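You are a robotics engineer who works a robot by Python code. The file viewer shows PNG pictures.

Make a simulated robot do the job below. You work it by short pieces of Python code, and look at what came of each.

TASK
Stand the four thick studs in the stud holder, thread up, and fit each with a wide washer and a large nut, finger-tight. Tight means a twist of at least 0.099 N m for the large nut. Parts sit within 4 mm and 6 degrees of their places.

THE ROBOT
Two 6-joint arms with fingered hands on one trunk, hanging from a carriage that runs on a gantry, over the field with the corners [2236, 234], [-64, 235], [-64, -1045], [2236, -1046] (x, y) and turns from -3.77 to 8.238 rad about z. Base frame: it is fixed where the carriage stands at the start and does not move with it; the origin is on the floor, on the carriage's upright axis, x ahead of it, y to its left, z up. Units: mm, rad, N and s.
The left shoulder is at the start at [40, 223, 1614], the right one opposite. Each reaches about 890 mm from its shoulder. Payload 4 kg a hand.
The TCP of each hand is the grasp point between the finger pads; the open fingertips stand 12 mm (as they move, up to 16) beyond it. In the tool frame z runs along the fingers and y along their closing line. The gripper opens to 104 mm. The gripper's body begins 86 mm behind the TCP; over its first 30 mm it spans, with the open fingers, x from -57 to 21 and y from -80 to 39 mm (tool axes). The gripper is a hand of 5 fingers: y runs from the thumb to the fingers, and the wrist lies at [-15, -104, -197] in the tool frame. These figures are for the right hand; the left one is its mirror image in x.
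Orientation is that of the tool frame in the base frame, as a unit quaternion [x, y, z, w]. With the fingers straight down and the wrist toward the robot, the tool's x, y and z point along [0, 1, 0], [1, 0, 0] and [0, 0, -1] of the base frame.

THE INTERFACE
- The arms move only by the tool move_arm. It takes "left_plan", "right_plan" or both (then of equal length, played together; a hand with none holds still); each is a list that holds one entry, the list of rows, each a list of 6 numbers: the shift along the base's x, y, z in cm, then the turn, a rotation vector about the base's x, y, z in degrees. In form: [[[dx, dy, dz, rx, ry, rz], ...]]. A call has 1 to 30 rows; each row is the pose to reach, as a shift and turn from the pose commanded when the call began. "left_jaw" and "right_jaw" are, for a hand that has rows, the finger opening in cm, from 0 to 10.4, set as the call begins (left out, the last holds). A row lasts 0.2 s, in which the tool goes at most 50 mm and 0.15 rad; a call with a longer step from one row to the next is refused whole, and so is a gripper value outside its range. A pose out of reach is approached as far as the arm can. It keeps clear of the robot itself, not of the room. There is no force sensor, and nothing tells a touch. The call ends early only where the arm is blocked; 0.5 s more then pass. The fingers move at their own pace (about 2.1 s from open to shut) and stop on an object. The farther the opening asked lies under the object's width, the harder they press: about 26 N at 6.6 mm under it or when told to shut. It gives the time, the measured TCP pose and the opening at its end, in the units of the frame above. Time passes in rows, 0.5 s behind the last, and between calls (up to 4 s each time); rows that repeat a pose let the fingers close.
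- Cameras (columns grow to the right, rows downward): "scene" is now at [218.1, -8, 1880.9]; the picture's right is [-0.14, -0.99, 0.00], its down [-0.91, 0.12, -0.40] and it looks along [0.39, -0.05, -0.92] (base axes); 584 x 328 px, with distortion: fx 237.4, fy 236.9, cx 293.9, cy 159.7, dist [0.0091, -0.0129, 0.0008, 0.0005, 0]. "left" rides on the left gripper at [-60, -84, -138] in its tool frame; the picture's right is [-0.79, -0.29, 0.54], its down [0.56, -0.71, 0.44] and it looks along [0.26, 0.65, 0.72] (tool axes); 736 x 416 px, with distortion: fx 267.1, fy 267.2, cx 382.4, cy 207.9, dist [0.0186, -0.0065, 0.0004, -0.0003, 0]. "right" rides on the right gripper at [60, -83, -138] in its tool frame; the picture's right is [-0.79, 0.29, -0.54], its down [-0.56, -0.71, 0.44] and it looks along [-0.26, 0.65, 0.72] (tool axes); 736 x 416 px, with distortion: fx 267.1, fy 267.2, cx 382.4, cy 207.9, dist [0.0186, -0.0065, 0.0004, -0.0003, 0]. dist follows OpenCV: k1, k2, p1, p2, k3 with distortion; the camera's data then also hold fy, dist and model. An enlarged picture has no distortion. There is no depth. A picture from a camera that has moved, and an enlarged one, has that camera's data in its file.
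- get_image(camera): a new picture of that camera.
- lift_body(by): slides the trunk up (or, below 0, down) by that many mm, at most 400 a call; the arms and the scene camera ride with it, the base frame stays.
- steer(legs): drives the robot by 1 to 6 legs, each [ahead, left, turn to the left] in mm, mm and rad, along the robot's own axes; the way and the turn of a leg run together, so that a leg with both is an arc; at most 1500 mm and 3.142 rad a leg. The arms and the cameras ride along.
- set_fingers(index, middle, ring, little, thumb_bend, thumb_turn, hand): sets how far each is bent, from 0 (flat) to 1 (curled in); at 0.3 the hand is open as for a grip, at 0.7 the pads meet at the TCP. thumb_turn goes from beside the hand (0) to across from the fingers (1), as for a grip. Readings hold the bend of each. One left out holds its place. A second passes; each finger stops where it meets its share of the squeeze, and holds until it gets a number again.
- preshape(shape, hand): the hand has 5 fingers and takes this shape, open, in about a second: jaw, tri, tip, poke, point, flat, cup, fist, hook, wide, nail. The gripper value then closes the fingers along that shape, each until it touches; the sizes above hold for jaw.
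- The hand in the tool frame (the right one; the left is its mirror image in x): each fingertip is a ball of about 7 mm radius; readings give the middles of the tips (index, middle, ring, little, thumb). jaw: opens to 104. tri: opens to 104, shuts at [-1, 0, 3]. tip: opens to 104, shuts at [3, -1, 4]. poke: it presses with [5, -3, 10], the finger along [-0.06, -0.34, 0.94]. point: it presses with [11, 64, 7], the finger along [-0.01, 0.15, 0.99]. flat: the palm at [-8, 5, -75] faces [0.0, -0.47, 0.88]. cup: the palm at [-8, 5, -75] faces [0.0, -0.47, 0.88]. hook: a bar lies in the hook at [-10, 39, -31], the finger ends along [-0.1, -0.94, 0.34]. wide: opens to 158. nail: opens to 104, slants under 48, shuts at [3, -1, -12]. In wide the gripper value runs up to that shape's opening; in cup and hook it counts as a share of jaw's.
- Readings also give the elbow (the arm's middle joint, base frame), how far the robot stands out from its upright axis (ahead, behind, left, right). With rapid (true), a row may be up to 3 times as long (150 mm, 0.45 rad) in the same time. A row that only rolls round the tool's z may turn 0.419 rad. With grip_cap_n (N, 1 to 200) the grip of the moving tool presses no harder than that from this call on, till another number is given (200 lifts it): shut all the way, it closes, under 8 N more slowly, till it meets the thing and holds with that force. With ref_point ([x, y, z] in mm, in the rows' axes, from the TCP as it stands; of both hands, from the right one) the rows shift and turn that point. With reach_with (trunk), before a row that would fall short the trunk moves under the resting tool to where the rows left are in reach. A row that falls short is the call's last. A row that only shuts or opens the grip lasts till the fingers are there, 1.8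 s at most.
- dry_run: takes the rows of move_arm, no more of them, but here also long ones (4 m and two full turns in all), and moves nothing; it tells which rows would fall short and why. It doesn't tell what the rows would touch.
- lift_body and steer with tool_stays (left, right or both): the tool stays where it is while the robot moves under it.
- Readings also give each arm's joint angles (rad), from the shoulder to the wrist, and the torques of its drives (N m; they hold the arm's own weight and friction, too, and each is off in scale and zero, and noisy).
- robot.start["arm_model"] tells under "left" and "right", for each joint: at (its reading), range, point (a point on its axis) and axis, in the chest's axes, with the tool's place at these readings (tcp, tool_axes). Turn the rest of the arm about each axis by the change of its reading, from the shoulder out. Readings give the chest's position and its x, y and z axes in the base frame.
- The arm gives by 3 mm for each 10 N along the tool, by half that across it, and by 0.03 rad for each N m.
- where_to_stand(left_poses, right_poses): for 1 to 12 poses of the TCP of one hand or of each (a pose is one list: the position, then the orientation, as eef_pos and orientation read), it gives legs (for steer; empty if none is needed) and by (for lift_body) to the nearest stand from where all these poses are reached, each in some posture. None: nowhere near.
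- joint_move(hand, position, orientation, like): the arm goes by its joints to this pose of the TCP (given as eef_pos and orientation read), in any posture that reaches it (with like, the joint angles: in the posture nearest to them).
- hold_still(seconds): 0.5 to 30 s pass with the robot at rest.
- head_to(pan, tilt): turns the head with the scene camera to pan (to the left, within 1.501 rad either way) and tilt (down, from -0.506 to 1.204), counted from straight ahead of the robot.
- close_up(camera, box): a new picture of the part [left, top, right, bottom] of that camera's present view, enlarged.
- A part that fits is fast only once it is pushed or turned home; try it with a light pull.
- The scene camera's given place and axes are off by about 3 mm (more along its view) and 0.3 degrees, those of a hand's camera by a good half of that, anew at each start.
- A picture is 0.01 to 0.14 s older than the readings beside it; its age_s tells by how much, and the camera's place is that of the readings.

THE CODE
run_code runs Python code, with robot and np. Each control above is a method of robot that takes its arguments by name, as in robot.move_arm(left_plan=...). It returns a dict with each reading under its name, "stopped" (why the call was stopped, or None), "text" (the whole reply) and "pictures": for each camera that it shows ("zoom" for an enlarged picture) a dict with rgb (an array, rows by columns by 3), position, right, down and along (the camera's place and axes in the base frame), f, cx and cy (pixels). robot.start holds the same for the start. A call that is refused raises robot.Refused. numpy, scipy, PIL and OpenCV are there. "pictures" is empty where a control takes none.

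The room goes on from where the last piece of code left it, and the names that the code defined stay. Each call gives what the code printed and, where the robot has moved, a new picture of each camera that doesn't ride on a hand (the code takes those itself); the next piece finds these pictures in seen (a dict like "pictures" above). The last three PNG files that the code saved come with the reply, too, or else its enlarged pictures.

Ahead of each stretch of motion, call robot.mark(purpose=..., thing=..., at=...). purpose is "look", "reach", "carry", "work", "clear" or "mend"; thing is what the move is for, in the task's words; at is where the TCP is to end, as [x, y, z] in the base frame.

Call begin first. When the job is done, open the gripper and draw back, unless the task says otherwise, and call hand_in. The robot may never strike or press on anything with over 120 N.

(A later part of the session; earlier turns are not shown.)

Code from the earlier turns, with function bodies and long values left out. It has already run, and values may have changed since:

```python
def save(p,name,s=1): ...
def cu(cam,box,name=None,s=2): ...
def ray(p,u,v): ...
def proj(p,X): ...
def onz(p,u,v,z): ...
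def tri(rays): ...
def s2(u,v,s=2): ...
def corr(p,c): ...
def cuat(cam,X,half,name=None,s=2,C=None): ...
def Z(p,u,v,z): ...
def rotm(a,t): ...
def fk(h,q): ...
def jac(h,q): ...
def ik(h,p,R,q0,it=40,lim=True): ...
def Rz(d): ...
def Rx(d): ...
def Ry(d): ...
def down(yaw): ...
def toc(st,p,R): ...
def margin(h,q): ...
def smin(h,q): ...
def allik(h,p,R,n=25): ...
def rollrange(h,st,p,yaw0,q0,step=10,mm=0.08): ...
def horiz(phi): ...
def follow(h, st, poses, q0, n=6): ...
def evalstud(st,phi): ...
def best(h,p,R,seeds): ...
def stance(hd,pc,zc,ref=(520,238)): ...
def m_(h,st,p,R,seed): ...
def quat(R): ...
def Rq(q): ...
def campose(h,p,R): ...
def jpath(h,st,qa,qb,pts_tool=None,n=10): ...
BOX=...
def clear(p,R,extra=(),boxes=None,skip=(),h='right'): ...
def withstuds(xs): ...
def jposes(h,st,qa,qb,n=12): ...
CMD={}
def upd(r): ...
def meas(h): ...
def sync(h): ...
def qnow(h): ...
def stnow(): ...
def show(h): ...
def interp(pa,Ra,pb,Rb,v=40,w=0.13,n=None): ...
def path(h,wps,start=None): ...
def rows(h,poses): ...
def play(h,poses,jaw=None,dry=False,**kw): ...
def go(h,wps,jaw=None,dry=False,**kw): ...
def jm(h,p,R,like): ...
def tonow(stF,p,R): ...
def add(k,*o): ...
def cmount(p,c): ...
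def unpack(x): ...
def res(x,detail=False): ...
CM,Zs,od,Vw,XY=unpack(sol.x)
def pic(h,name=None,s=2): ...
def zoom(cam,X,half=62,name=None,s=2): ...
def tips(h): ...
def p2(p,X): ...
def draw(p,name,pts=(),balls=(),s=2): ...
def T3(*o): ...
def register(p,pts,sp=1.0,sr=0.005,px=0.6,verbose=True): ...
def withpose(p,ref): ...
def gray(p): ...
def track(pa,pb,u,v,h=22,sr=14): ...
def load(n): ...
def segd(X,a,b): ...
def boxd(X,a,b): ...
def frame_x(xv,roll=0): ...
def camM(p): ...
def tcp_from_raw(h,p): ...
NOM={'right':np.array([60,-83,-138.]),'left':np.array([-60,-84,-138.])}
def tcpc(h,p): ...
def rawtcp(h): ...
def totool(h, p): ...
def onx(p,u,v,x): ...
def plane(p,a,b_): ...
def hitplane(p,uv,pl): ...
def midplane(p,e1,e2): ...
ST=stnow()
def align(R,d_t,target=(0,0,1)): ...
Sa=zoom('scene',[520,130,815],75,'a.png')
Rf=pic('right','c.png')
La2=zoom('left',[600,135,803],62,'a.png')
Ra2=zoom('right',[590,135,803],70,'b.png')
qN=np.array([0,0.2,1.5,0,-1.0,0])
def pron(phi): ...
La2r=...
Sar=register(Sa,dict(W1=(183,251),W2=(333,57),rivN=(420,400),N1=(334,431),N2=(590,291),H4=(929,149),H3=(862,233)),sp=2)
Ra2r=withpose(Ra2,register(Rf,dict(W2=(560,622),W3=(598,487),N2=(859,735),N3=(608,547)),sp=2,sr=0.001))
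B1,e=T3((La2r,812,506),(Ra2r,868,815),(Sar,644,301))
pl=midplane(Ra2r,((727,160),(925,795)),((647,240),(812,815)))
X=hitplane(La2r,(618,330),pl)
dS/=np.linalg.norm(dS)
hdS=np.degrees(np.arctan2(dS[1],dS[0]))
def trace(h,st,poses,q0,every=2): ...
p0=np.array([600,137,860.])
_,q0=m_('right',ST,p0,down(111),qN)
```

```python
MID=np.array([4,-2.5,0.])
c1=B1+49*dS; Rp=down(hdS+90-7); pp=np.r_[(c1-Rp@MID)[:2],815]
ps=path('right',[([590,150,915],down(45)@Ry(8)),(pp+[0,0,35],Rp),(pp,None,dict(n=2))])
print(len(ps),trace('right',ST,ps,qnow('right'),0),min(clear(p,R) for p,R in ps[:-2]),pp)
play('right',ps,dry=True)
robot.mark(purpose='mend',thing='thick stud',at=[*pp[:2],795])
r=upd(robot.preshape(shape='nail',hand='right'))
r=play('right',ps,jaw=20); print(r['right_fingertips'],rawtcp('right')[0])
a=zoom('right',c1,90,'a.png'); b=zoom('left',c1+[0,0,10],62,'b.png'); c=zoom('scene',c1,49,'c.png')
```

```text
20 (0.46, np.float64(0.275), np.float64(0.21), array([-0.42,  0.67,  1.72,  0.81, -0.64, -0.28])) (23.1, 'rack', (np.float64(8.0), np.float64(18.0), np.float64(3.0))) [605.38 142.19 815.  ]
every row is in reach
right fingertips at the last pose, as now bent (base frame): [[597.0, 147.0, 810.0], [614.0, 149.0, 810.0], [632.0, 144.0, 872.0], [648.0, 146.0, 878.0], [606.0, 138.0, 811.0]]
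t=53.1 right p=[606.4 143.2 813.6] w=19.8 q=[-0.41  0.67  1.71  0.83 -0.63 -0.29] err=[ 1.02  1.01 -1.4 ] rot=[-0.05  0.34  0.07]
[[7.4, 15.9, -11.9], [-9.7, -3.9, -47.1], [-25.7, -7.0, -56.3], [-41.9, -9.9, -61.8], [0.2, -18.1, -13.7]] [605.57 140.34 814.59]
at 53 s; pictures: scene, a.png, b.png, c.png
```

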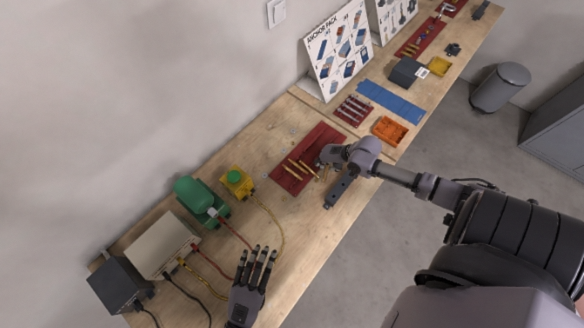

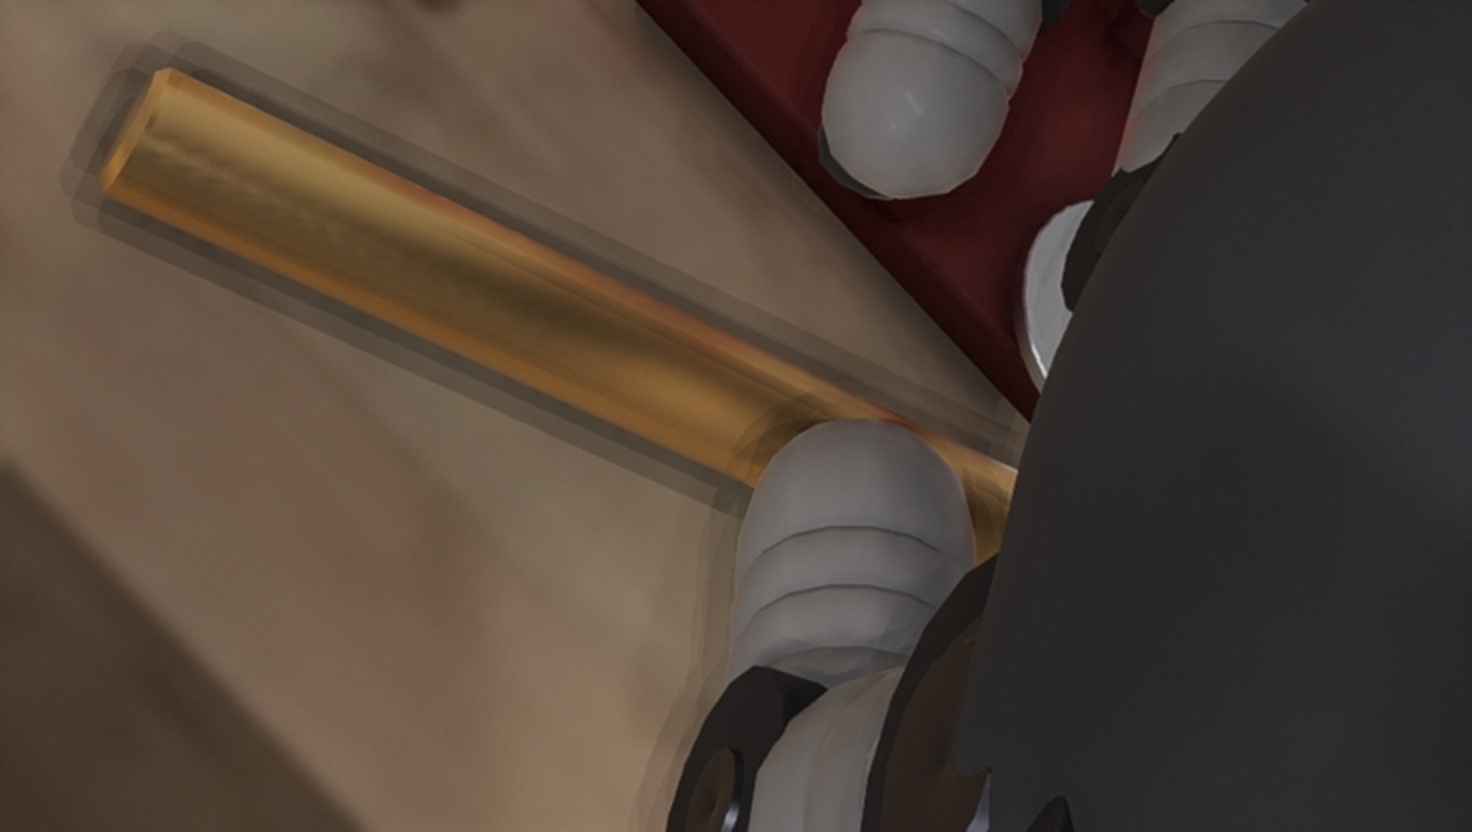

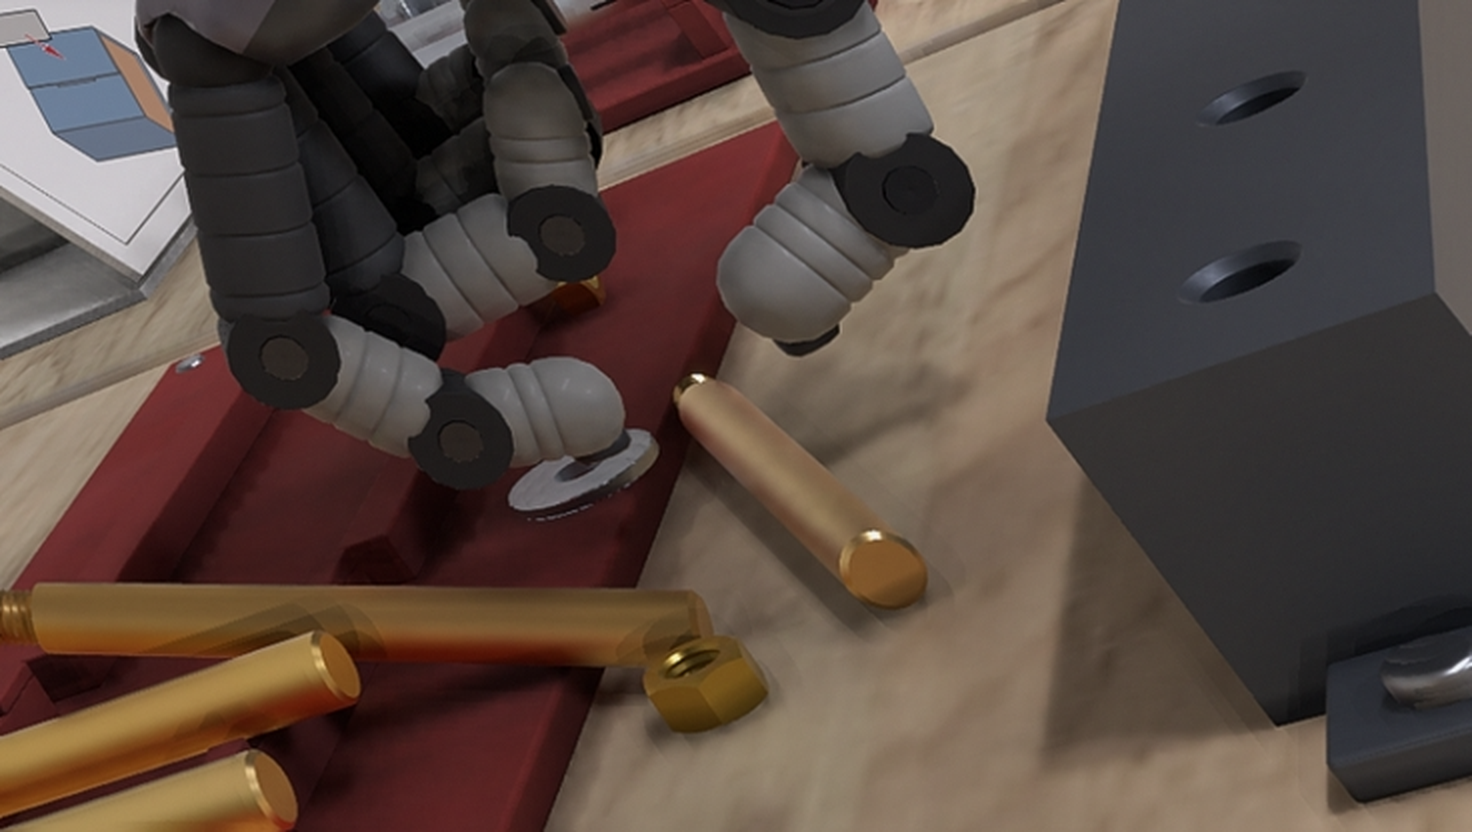

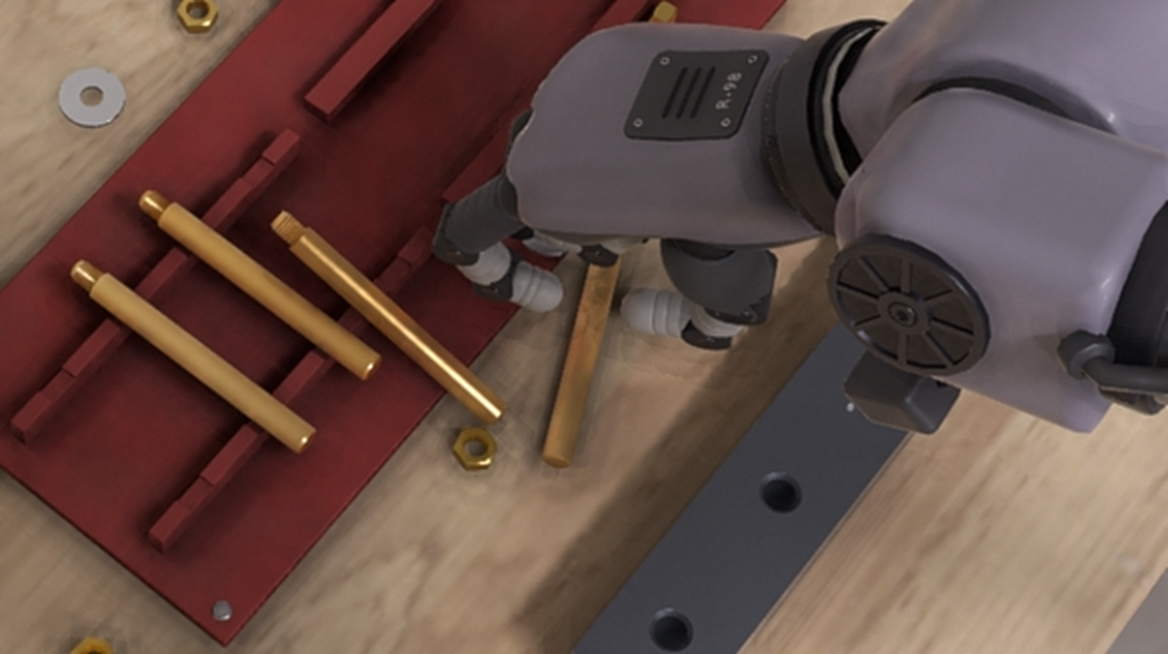

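```python
br=register(b,dict(cNL=(1046,419),cNR=(1436,293),cNLb=(1277,725),H1=(1241,272),H2=(1252,98),rivF=(189,364),S3b=(335,667)),sp=2,sr=0.002)
cr=register(c,dict(W2=(92,97),rivN=(222,609),N2=(474,447),H2=(780,492),H1=(670,629),N3=(197,12)),sp=2)
Rt=rawtcp('right')[1]
ib,e=T3((br,573,407),(cr,540,292)); tb,e2=T3((br,775,283),(cr,644,311)); print('index ball',ib,e,'thumb ball',tb,e2)
pt=(ib-Rt@[7.4,15.9,-11.9]+tb-Rt@[0.2,-18.6,-13.5])/2; print('TCP',pt,CMD['right'][0])
def toolpt(p,uv,x):
    o,d=ray(p,*s2(*uv)); o=Rt.T@(o-pt); d=Rt.T@d; return o+d*(x-o[0])/d[0]
for nm,uv,x in(('ball',(573,407),7.4),('nail edge top',(628,432),7.4),('nail edge',(628,445),7.4),('nail low',(585,463),7.4),('DIP',(460,440),16),('DIP low',(490,483),14),('PIP',(286,358),18),('tball',(775,283),0),('tnail edge',(785,350),0),('tnail low',(800,356),0),('tnail back',(838,335),0),('IP',(910,190),9),('IP low',(945,240),6)):
    print(nm,toolpt(br,uv,x))
print('stud bottom in tool',Rt.T@(B1-pt),Rt.T@(c1-pt))
```

```text
reg [ 0.84 -0.36 -0.12  0.07  0.1   0.04] res px [ 0.7  0.4 -0.2 -0.7  1.   0.2 -0.7  0.5 -0.4  0.5  0.4  0.4 -0.9 -1.3]
reg [-0.6  -0.66  0.63  0.06 -0.13  0.06] res px [-0.1  0.4  0.   0.3  0.8 -0.7 -0.5  0.2 -0.   0.4 -0.2 -0.5]
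index ball [595.19 156.   824.04] [0.2603884038464328, 0.2603884038464794] thumb ball [610.9  125.25 825.97] [0.3088268913643029, 0.3088268913643405]
TCP [606.23 142.97 812.28] [605.38 142.19 815.  ]
ball [  7.4   15.33 -11.85]
nail edge top [ 7.4  10.95 -5.78]
nail edge [ 7.4  12.04 -4.22]
nail low [ 7.4  18.61 -4.43]
DIP [ 16.    30.62 -16.48]
DIP low [14.   30.87 -9.09]
PIP [ 18.    44.64 -37.06]
tball [  0.  -18.  -13.5]
tnail edge [  0.   -13.53  -4.92]
tnail low [  0.   -14.73  -3.38]
tnail back [  0.   -20.76  -3.8 ]
IP [  9.   -40.69 -19.26]
IP low [  6.   -40.39 -10.77]
stud bottom in tool [53.62 -8.99  9.25] [ 4.99 -3.    8.97]
at 53 s; pictures: none, as the robot has not moved
```

```python
p0=CMD['right'][0]+Rp@[0,-1.7,0]; p0[2]=795.8
r=go('right',[(p0+[0,0,7],None,dict(n=1)),(p0,None,dict(n=2))]); print(r['right_fingertips'])
r=go('right',[(p0,None,dict(n=3))],jaw=0,grip_cap_n=5); print(r['right_fingertips'],r['right_bend'])
a=zoom('right',c1,90,'a.png'); b=zoom('left',c1+[0,0,10],62,'b.png')
```

```text
t=54.2 right p=[606.  141.8 797.5] w=19.7 q=[-0.39  0.63  1.65  0.84 -0.62 -0.36] err=[0.13 1.24 1.7 ] rot=[0.34 0.05 0.19]
[[6.8, 15.4, -13.0], [-9.7, -3.9, -47.1], [-25.7, -7.0, -56.3], [-41.9, -9.9, -61.8], [0.4, -18.2, -13.8]]
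t=55.9 right p=[605.5 143.1 797. ] w=6.3 q=[-0.39  0.63  1.65  0.84 -0.62 -0.36] err=[-0.37  2.54  1.2 ] rot=[0.34 0.05 0.07]
[[7.3, 8.5, -12.6], [-10.0, -3.9, -52.9], [-26.2, -6.8, -61.5], [-42.2, -9.8, -64.9], [0.9, -12.8, -12.5]] [0.75, 0.96, 0.99, 0.99, 0.5, 1.0]
at 56 s; pictures: scene, a.png, b.png
```

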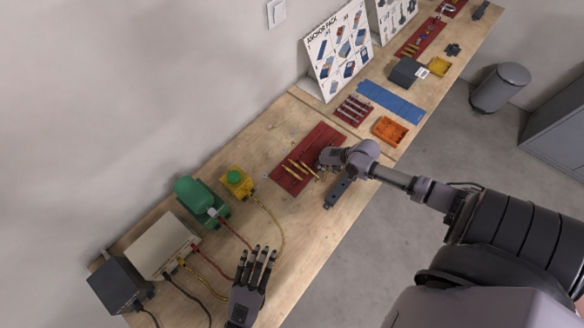

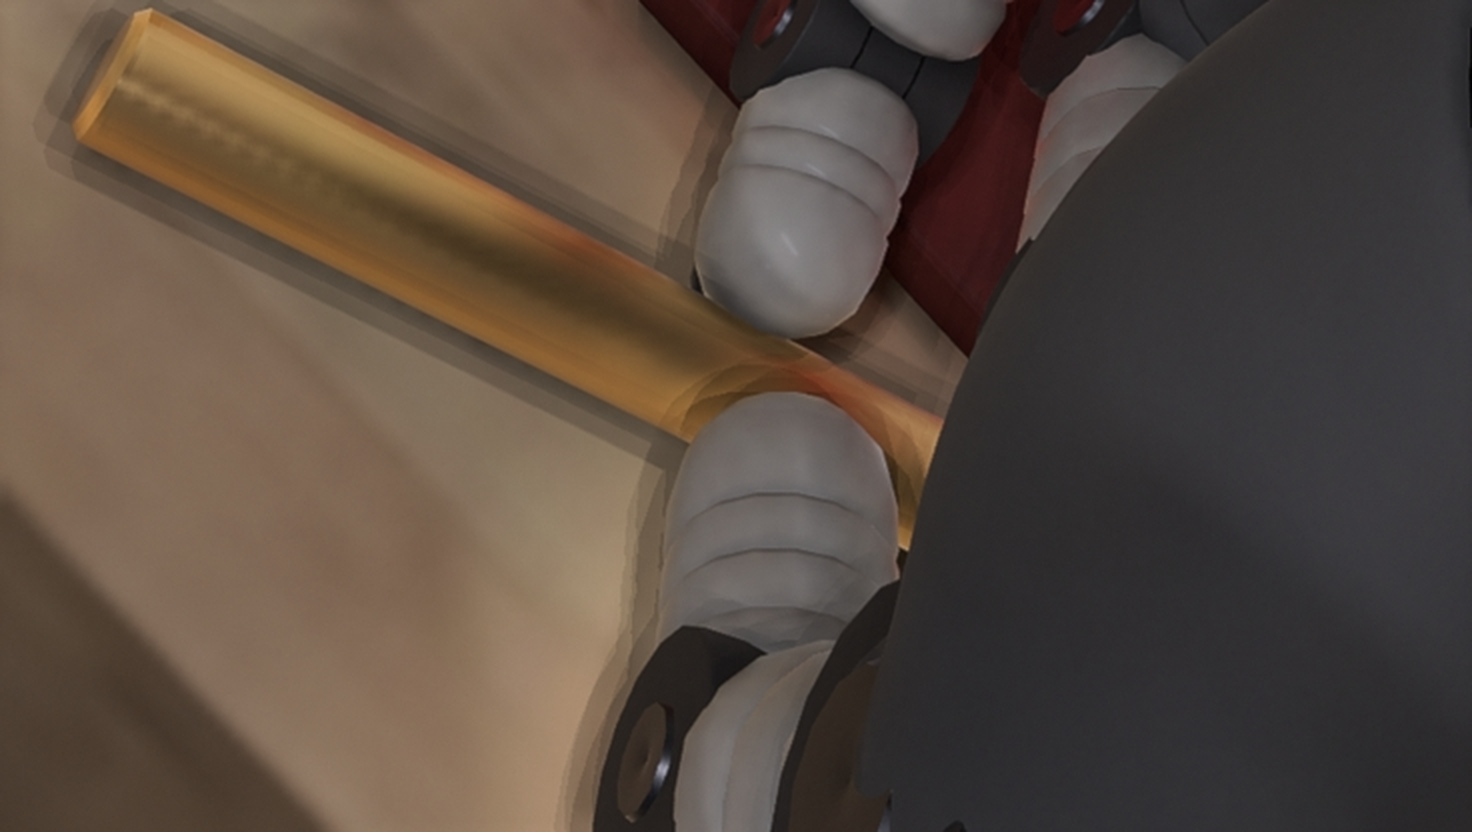

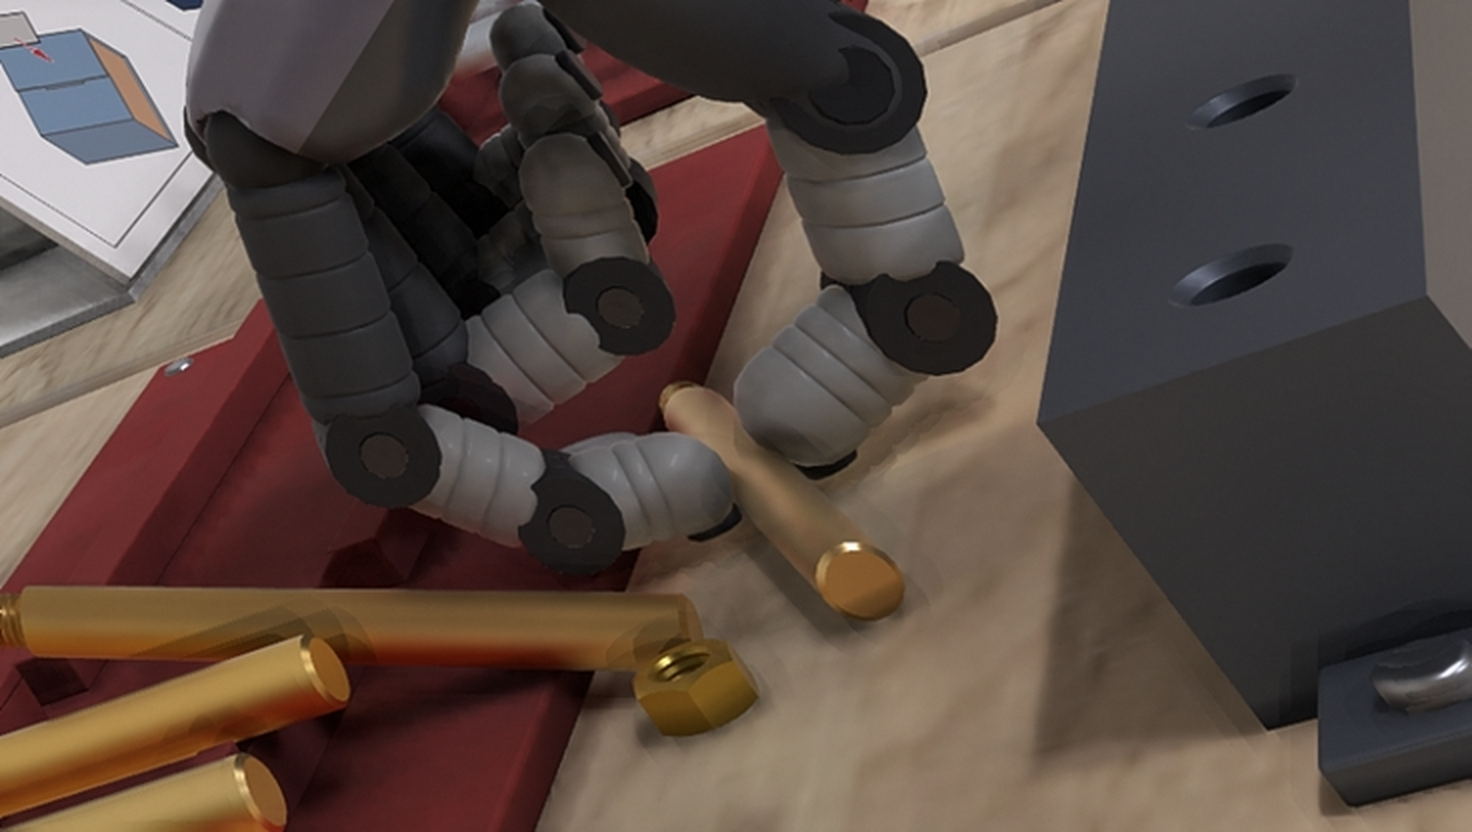

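```python
br=register(b,dict(cNL=(1036,423),cNR=(1427,296),cNLb=(1268,729),H1=(1231,275),H2=(1242,101),rivF=(179,367),S3b=(325,671)),sp=2,sr=0.002)
ib=hitplane(br,(683,483),(np.array([597.3,148,0]),Rp[:,0])); tb=hitplane(br,(790,410),(np.array([609.2,131,0]),Rp[:,0])); print(ib,tb)
print('nails',hitplane(br,(700,541),(ib,Rp[:,0])),hitplane(br,(825,478),(tb,Rp[:,0])),'DIP low',hitplane(br,(598,569),(ib+Rp[:,0]*6,Rp[:,0])))
print('stud',Z(br,860,580,803),Z(br,678,398,803),p2(br,c1))
```

```text
reg [ 1.16 -1.05  0.04  0.1   0.09  0.05] res px [ 0.9  0.2 -0.5 -0.5  1.   0.2 -0.6  0.6 -0.3  0.4  0.3  0.4 -0.9 -1.4]
[597.3  148.02 808.8 ] [608.68 132.73 809.8 ]
nails [596.48 150.74 801.01] [608.21 134.34 799.86] DIP low [586.84 162.06 804.93]
stud [559.05 121.33 803.  ] [653.81 162.16 803.  ] [[774.68 482.55]]
at 56 s; pictures: none, as the robot has not moved
```

```python
p0=CMD['right'][0]+Rp@[0,-1.5,2.8]
r=go('right',[(p0,None,dict(n=1))]); print(r['right_fingertips'],r['right_bend'])
b=zoom('left',c1+[0,0,10],62,'a.png')
r=go('right',[(p0+[0,0,20],None,dict(n=3))]); print(r['right_fingertips'],r['right_bend'])
box_r=[270,190,440,286]
G1=cmount(cu('right',box_r,'c.png'),CM['r']); b=zoom('left',c1+[0,0,10],62,'b.png')
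```

```text
t=56.4 right p=[605.5 143.3 796.7] w=6.5 q=[-0.39  0.63  1.65  0.84 -0.62 -0.36] err=[-0.8   4.17  3.7 ] rot=[0.55 0.2  0.07]
[[7.1, 7.6, -12.4], [-10.0, -3.5, -56.8], [-26.8, -5.7, -62.7], [-42.1, -9.5, -67.7], [0.9, -12.8, -12.5]] [0.75, 0.99, 1.0, 1.0, 0.5, 1.0]
t=57.6 right p=[605.8 140.1 811.8] w=5.2 q=[-0.42  0.67  1.71  0.81 -0.63 -0.29] err=[-0.5   0.97 -1.2 ] rot=[-0.11 -0.02 -0.06]
[[7.3, 7.1, -12.6], [-9.2, -3.6, -56.4], [-27.4, -5.9, -64.0], [-42.7, -8.2, -68.5], [0.9, -12.8, -12.5]] [0.75, 1.0, 1.0, 1.0, 0.51, 1.0]
at 58 s; pictures: scene, a.png, c.png, b.png
```

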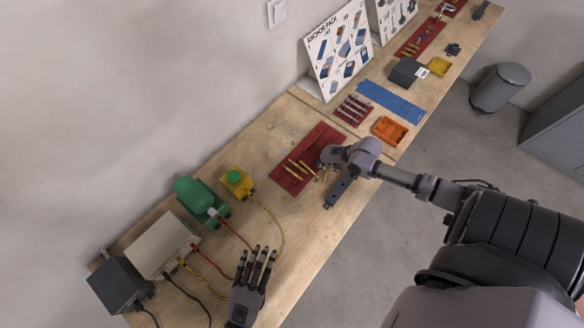

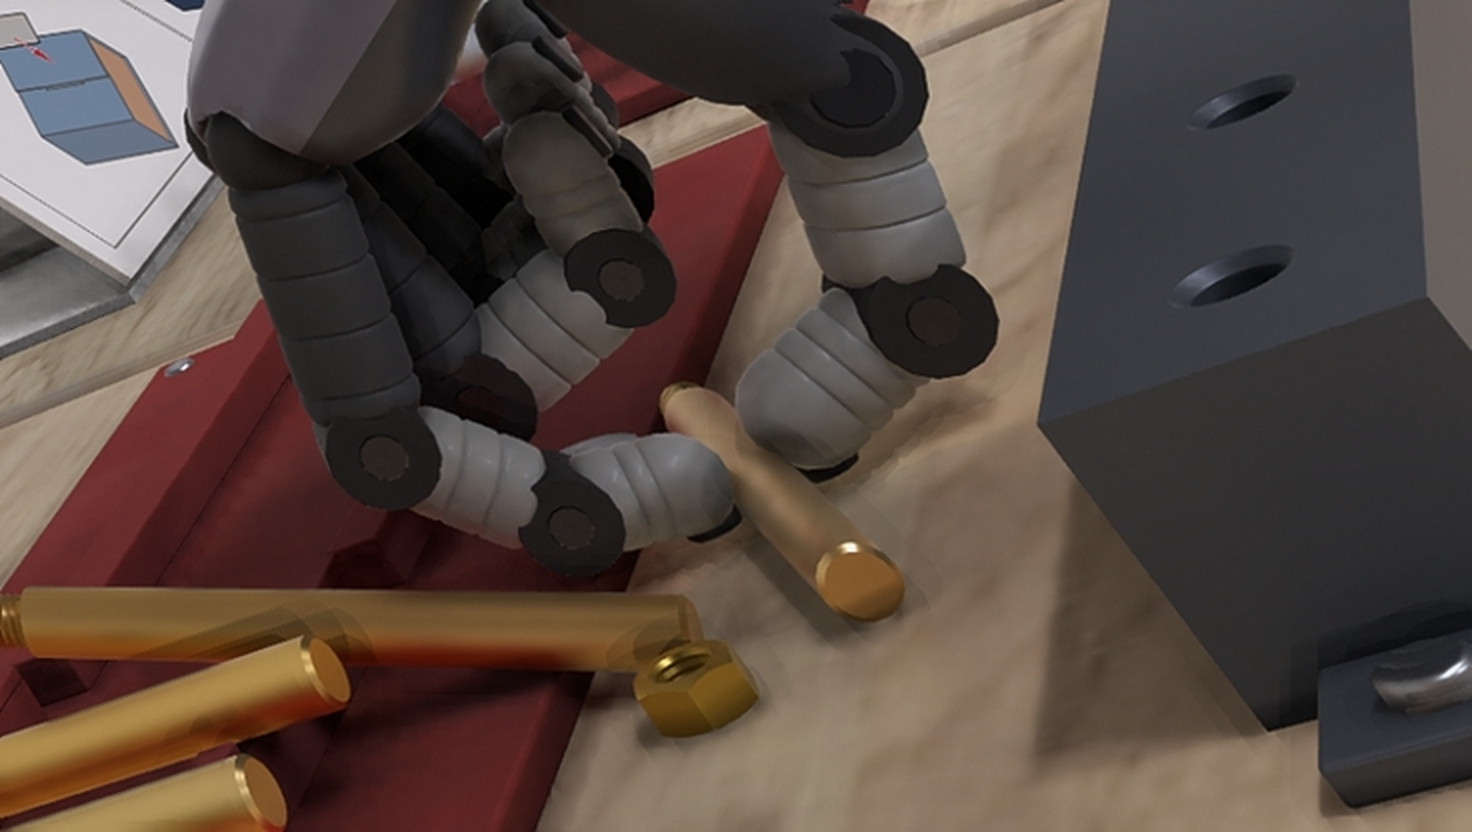

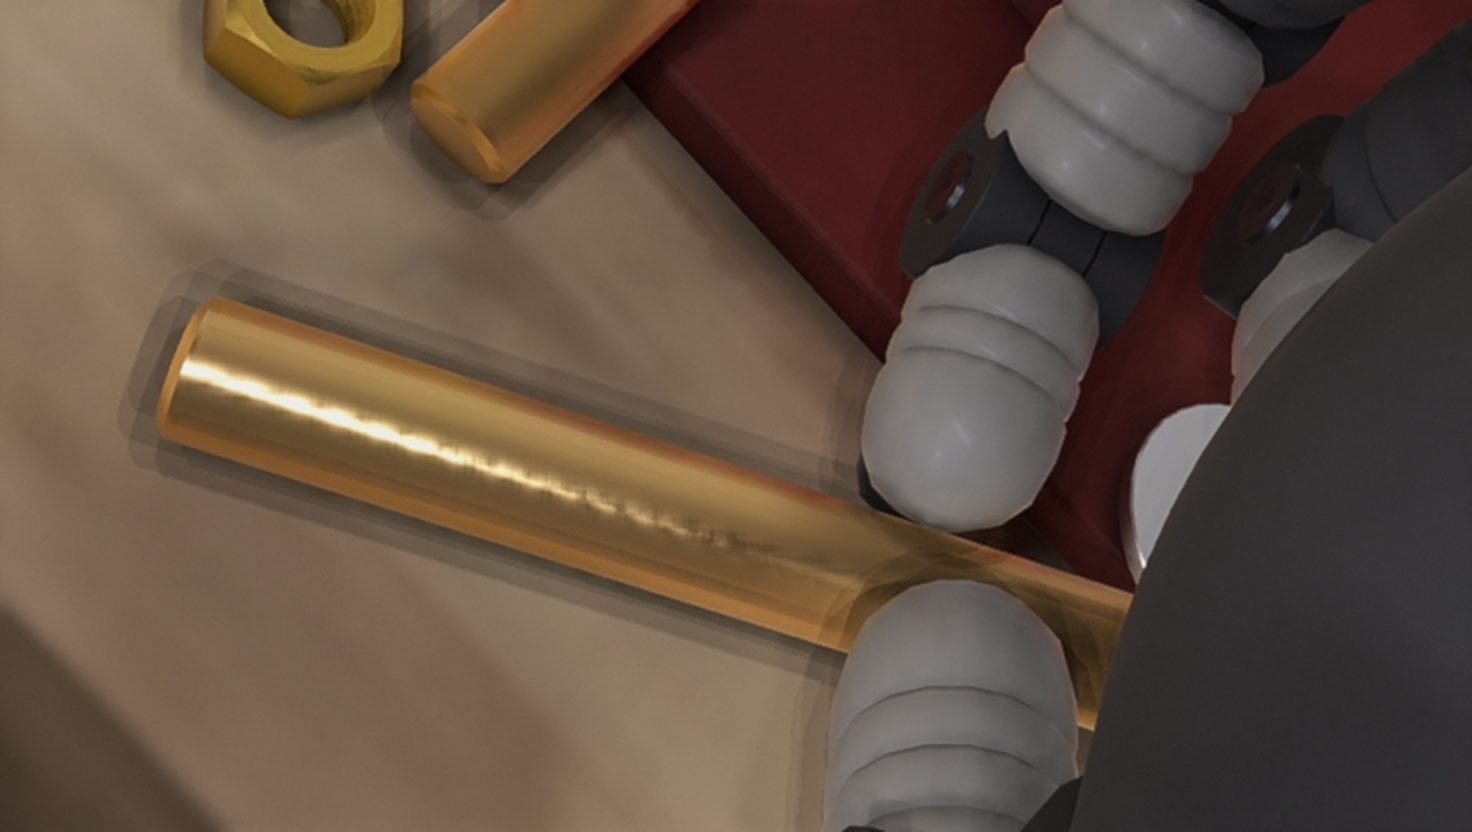

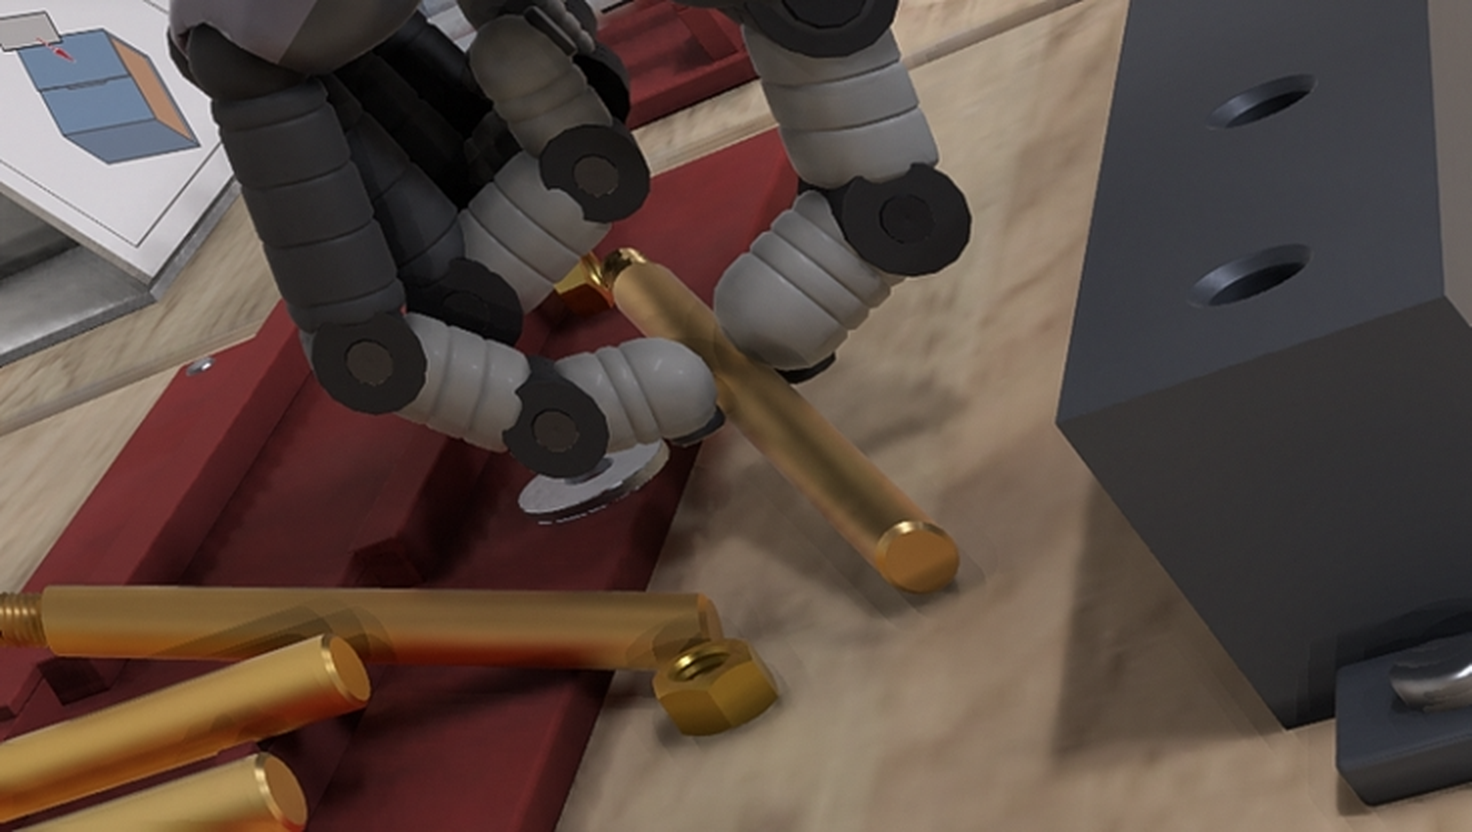

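```python
def regL(b,known):  # known: dict name->(u,v)
    return register(b,known,sp=2,sr=0.002,verbose=False)
br=regL(b,dict(cNL=(1056,423),cNR=(1445,296),cNLb=(1288,729),H1=(1249,275),H2=(1262,101),rivF=(200,367),S3b=(346,671)))
pl=midplane(G1,((215,297),(860,507)),((165,440),(848,652)))
bot=hitplane(br,(920,561),pl); tip=hitplane(br,(620,268),pl); print(bot,tip,np.linalg.norm(bot-tip),T3((G1,182,365),(br,920,561)))
robot.mark(purpose='carry',thing='thick stud',at=[703,52.8,860])
p0=CMD['right'][0]
r=go('right',[(p0+[0,0,22],Rp@Ry(-12),dict(n=3))]); print(r['right_fingertips'],r['right_bend'])
G2=cmount(cu('right',box_r,'c.png'),CM['r']); b=zoom('left',c1+[0,0,25],62,'b.png')
```

```text
[555.95 114.44 804.82] [643.85 156.37 827.85] 100.0730075988013 (array([556.87, 114.94, 804.57]), [0.19939185846750732, 0.1993918584673953])
t=58.8 right p=[606.2 140.9 832.6] w=5.2 q=[-0.48  0.59  1.81  0.39 -0.64 -0.11] err=[-0.1   1.77 -2.4 ] rot=[-0.02 -0.07  0.15]
[[7.3, 7.1, -12.6], [-9.2, -3.6, -56.4], [-27.4, -5.9, -64.0], [-42.7, -8.2, -68.5], [0.9, -12.8, -12.5]] [0.75, 1.0, 1.0, 1.0, 0.51, 1.0]
at 59 s; pictures: scene, c.png, b.png
```

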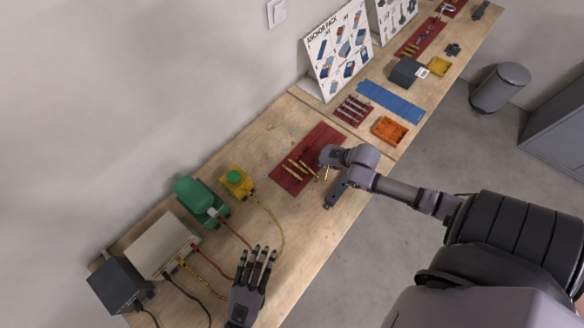

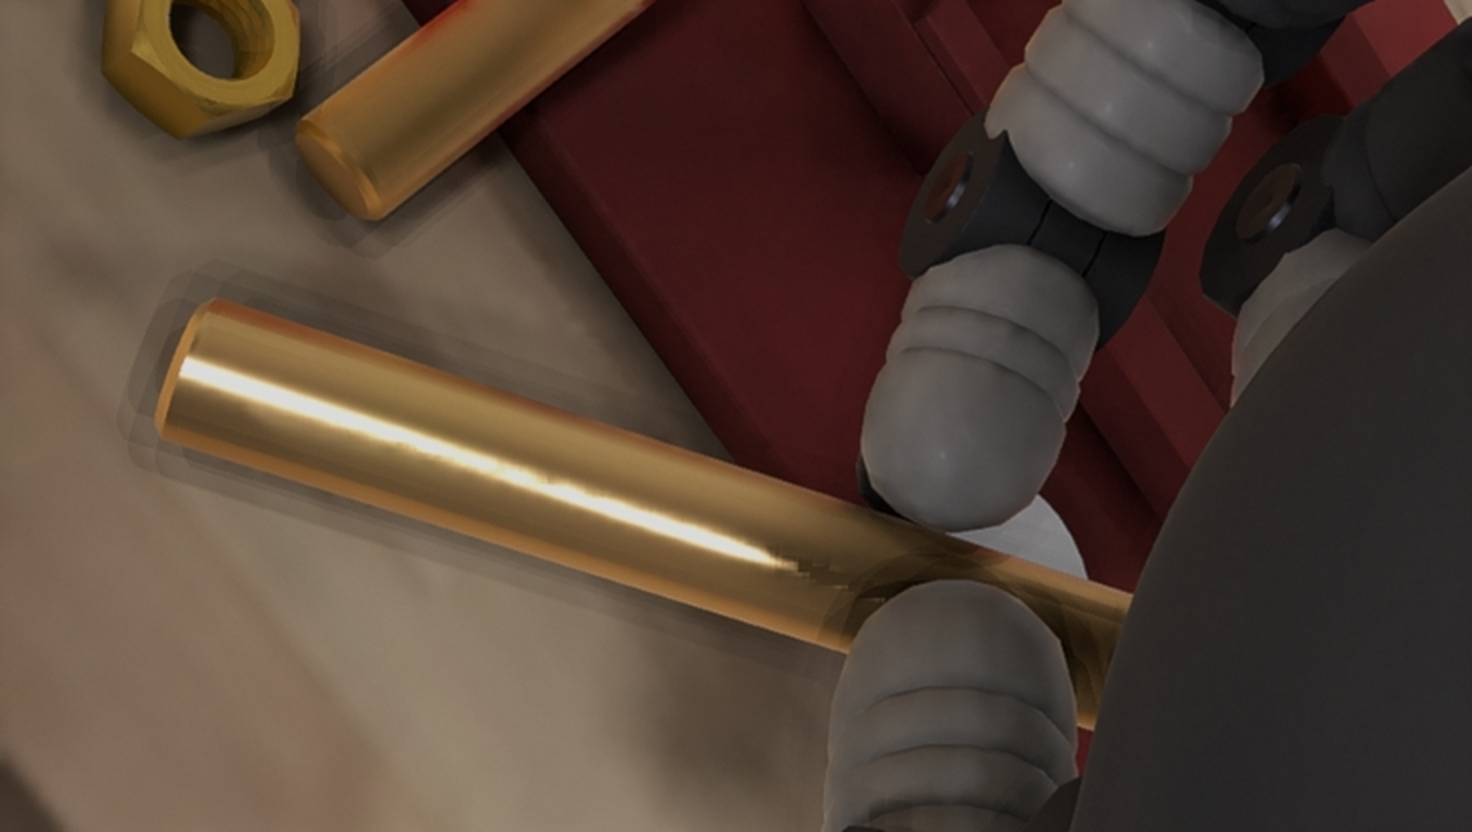

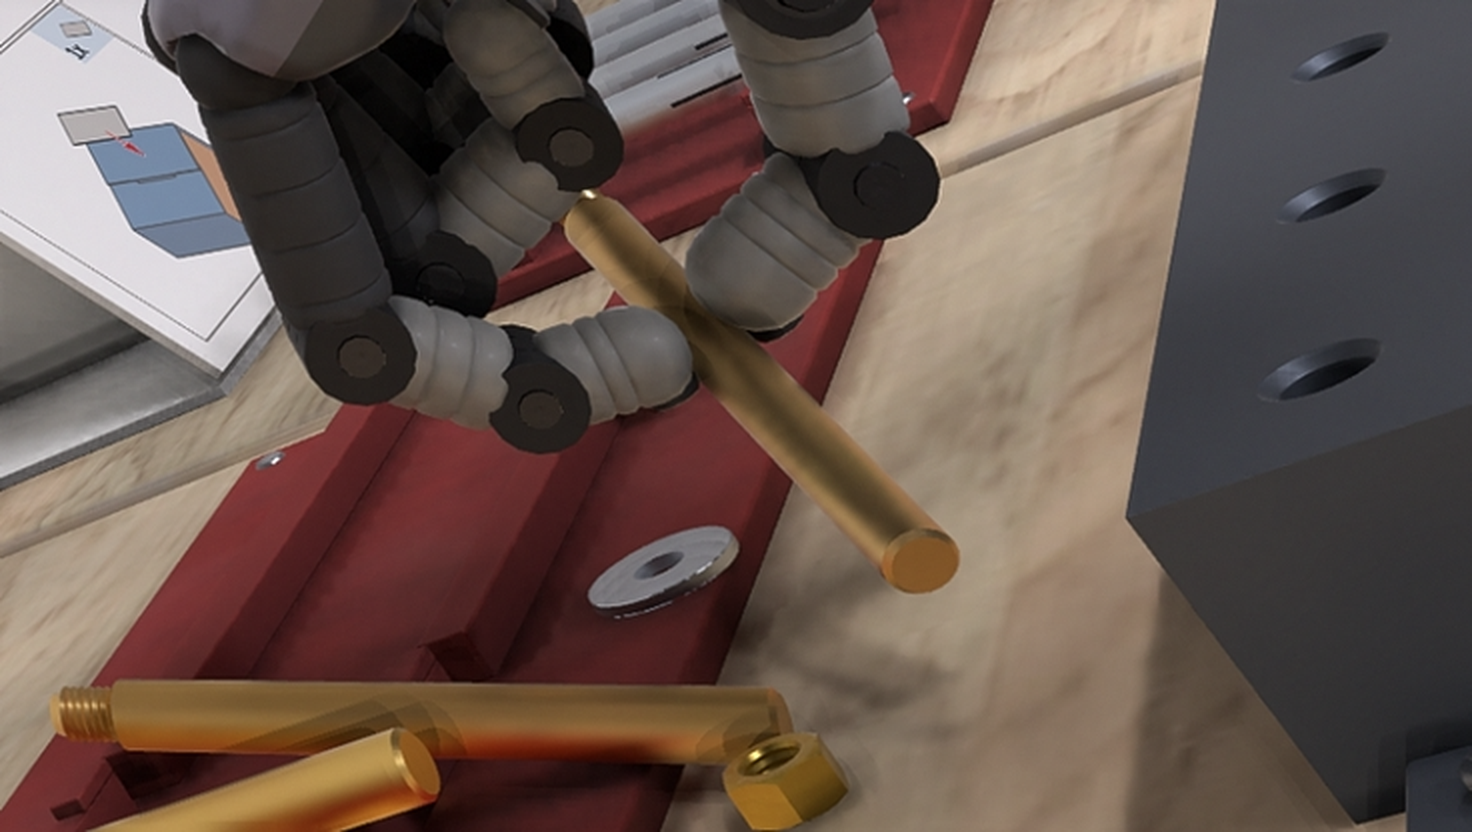

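```python
br=regL(b,dict(cNL=(1126,517),H1=(1320,369),H2=(1331,196),H3=(1340,57),rivF=(270,461),S3b=(417,764),W4=(662,567)))
pl=midplane(G2,((215,297),(860,507)),((165,440),(848,652)))
bot,e=T3((G2,182,365),(br,922,562)); tip=hitplane(br,(585,208),pl); pt,Rt=rawtcp('right')
bt=Rt.T@(bot-pt); tt=Rt.T@(tip-pt); dt=(tt-bt)/np.linalg.norm(tt-bt); print(e,bt,tt,np.linalg.norm(tt-bt),dt)
HS=[((7,10,-12),8),((0,-13,-13),8),((8,26,-17),9),((9,40,-38),10),((0,-36,-20),10),((0,-42,-50),13),((8,32,-70),13),((-10,25,-35),10),((-48,28,-60),12),((-48,25,-35),12),((-30,28,-35),12),((0,-50,-80),20),
    ((-40,20,-100),18),((5,20,-100),18),((-30,-50,-110),22),((5,-62,-100),18),((-40,-20,-100),18),((60,-83,-138),24),((35,-85,-150),15),((-15,-70,-150),45),((-15,-104,-197),55)]
def armclear(q,st):
    p,R,pts,axs=fk('right',q); M=Rz(st[3]); w=np.array([M@x+st[:3] for x in pts]); ax=M@axs[4]
    S=[(w[4]-ax*62,45),(w[4]+ax*62*0,50),(w[3],45),(w[2],60)]
    return min(round(boxd(c,*BOX[k])-r,1) for c,r in S for k in('table','holder'))
for phi in (-50,-60):
    Rins=align(pron(phi),dt); pins=np.array([703,52.8,834.5+16])-Rins@bt
    for via in (([625,135,885],down(70)@Ry(-22)),([630,135,890],down(60)@Ry(-30)),([640,125,900],down(55)@Ry(-40))):
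        ps=path('right',[via+(dict(w=0.11),),(pins+[0,0,6],Rins,dict(w=0.11)),(pins,None)])
        tr=trace('right',ST,ps,qnow('right'),0)
        print(phi,len(ps),tr,min(clear(p,R,[(bt+dt*5,5)]) for p,R in ps[1:-1])[:2],pins)
    qe=ik('right',*toc(ST,pins-[0,0,40],Rins),tr[3]); print(qe,clear(pins-[0,0,40],Rins),armclear(qe[0],ST),(pins+Rins@NOM['right']).round())
```

```text
[0.4099052630218574, 0.40990526302188524] [53.23 -9.16  5.67] [-33.26   3.37 -17.74] 90.47063180117861 [-0.96  0.14 -0.26]
-50 20 (0.3, np.float64(0.204), np.float64(0.21), array([-0.83,  0.8 ,  1.4 , -2.14, -0.82,  1.82])) (19.0, 'holder') [708.46  59.47 904.12]
-50 22 (0.3, np.float64(0.238), np.float64(0.18), array([-0.83,  0.8 ,  1.4 , -2.14, -0.82,  1.82])) (19.7, 'holder') [708.46  59.47 904.12]
-50 24 (0.3, np.float64(0.259), np.float64(0.18), array([-0.83,  0.8 ,  1.4 , -2.14, -0.82,  1.82])) (21.4, 'holder') [708.46  59.47 904.12]
(array([-0.71,  0.71,  1.25, -2.34, -0.81,  1.94]), True) (19.4, 'holder', (np.float64(7.0), np.float64(10.0), np.float64(-12.0))) 95.6 [642. -96. 871.]
-60 19 (0.34, np.float64(0.229), np.float64(0.19), array([-0.8 ,  0.71,  1.45, -1.95, -0.8 ,  1.6 ])) (18.9, 'holder') [709.53  58.42 904.12]
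-60 21 (0.34, np.float64(0.258), np.float64(0.18), array([-0.8 ,  0.71,  1.45, -1.95, -0.8 ,  1.6 ])) (19.6, 'holder') [709.53  58.42 904.12]
-60 23 (0.34, np.float64(0.276), np.float64(0.18), array([-0.8 ,  0.71,  1.45, -1.95, -0.8 ,  1.6 ])) (21.4, 'holder') [709.53  58.42 904.12]
(array([-0.69,  0.63,  1.29, -2.12, -0.79,  1.72]), True) (16.9, 'table', (np.float64(60.0), np.float64(-83.0), np.float64(-138.0))) 87.2 [618. -83. 871.]
at 59 s; pictures: none, as the robot has not moved
```

```python
Rins=align(pron(-55),dt); pins=np.array([703,52.8,834.5+16])-Rins@bt
ps=path('right',[([630,135,890],down(60)@Ry(-30),dict(w=0.11)),(pins+[0,0,6],Rins,dict(w=0.11)),(pins,None)])
d=play('right',ps,dry=True)
if 'every row' in d['text']:
    r=play('right',ps); print(r['right_fingertips'],r['right_bend'])
    G3=cmount(cu('right',box_r,'a.png'),CM['r']); b=zoom('left',[703,52,875],62,'b.png'); c=zoom('scene',[690,52,860],49,'c.png')
```

```text
every row is in reach
right fingertips at the last pose, as now bent (base frame): [[693.0, 59.0, 901.0], [668.0, 25.0, 927.0], [670.0, 20.0, 945.0], [671.0, 16.0, 961.0], [705.0, 43.0, 904.0]]
t=63.3 right p=[707.8  60.  902.8] w=4.6 q=[-0.81  0.75  1.42 -2.05 -0.81  1.72] err=[-1.22  1.04 -1.32] rot=[0.27 0.05 0.07]
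[[7.3, 7.1, -12.6], [-9.2, -3.6, -56.4], [-27.4, -5.9, -64.0], [-42.7, -8.2, -68.5], [0.6, -11.7, -13.2]] [0.75, 1.0, 1.0, 1.0, 0.51, 1.0]
at 63 s; pictures: scene, a.png, b.png, c.png
```

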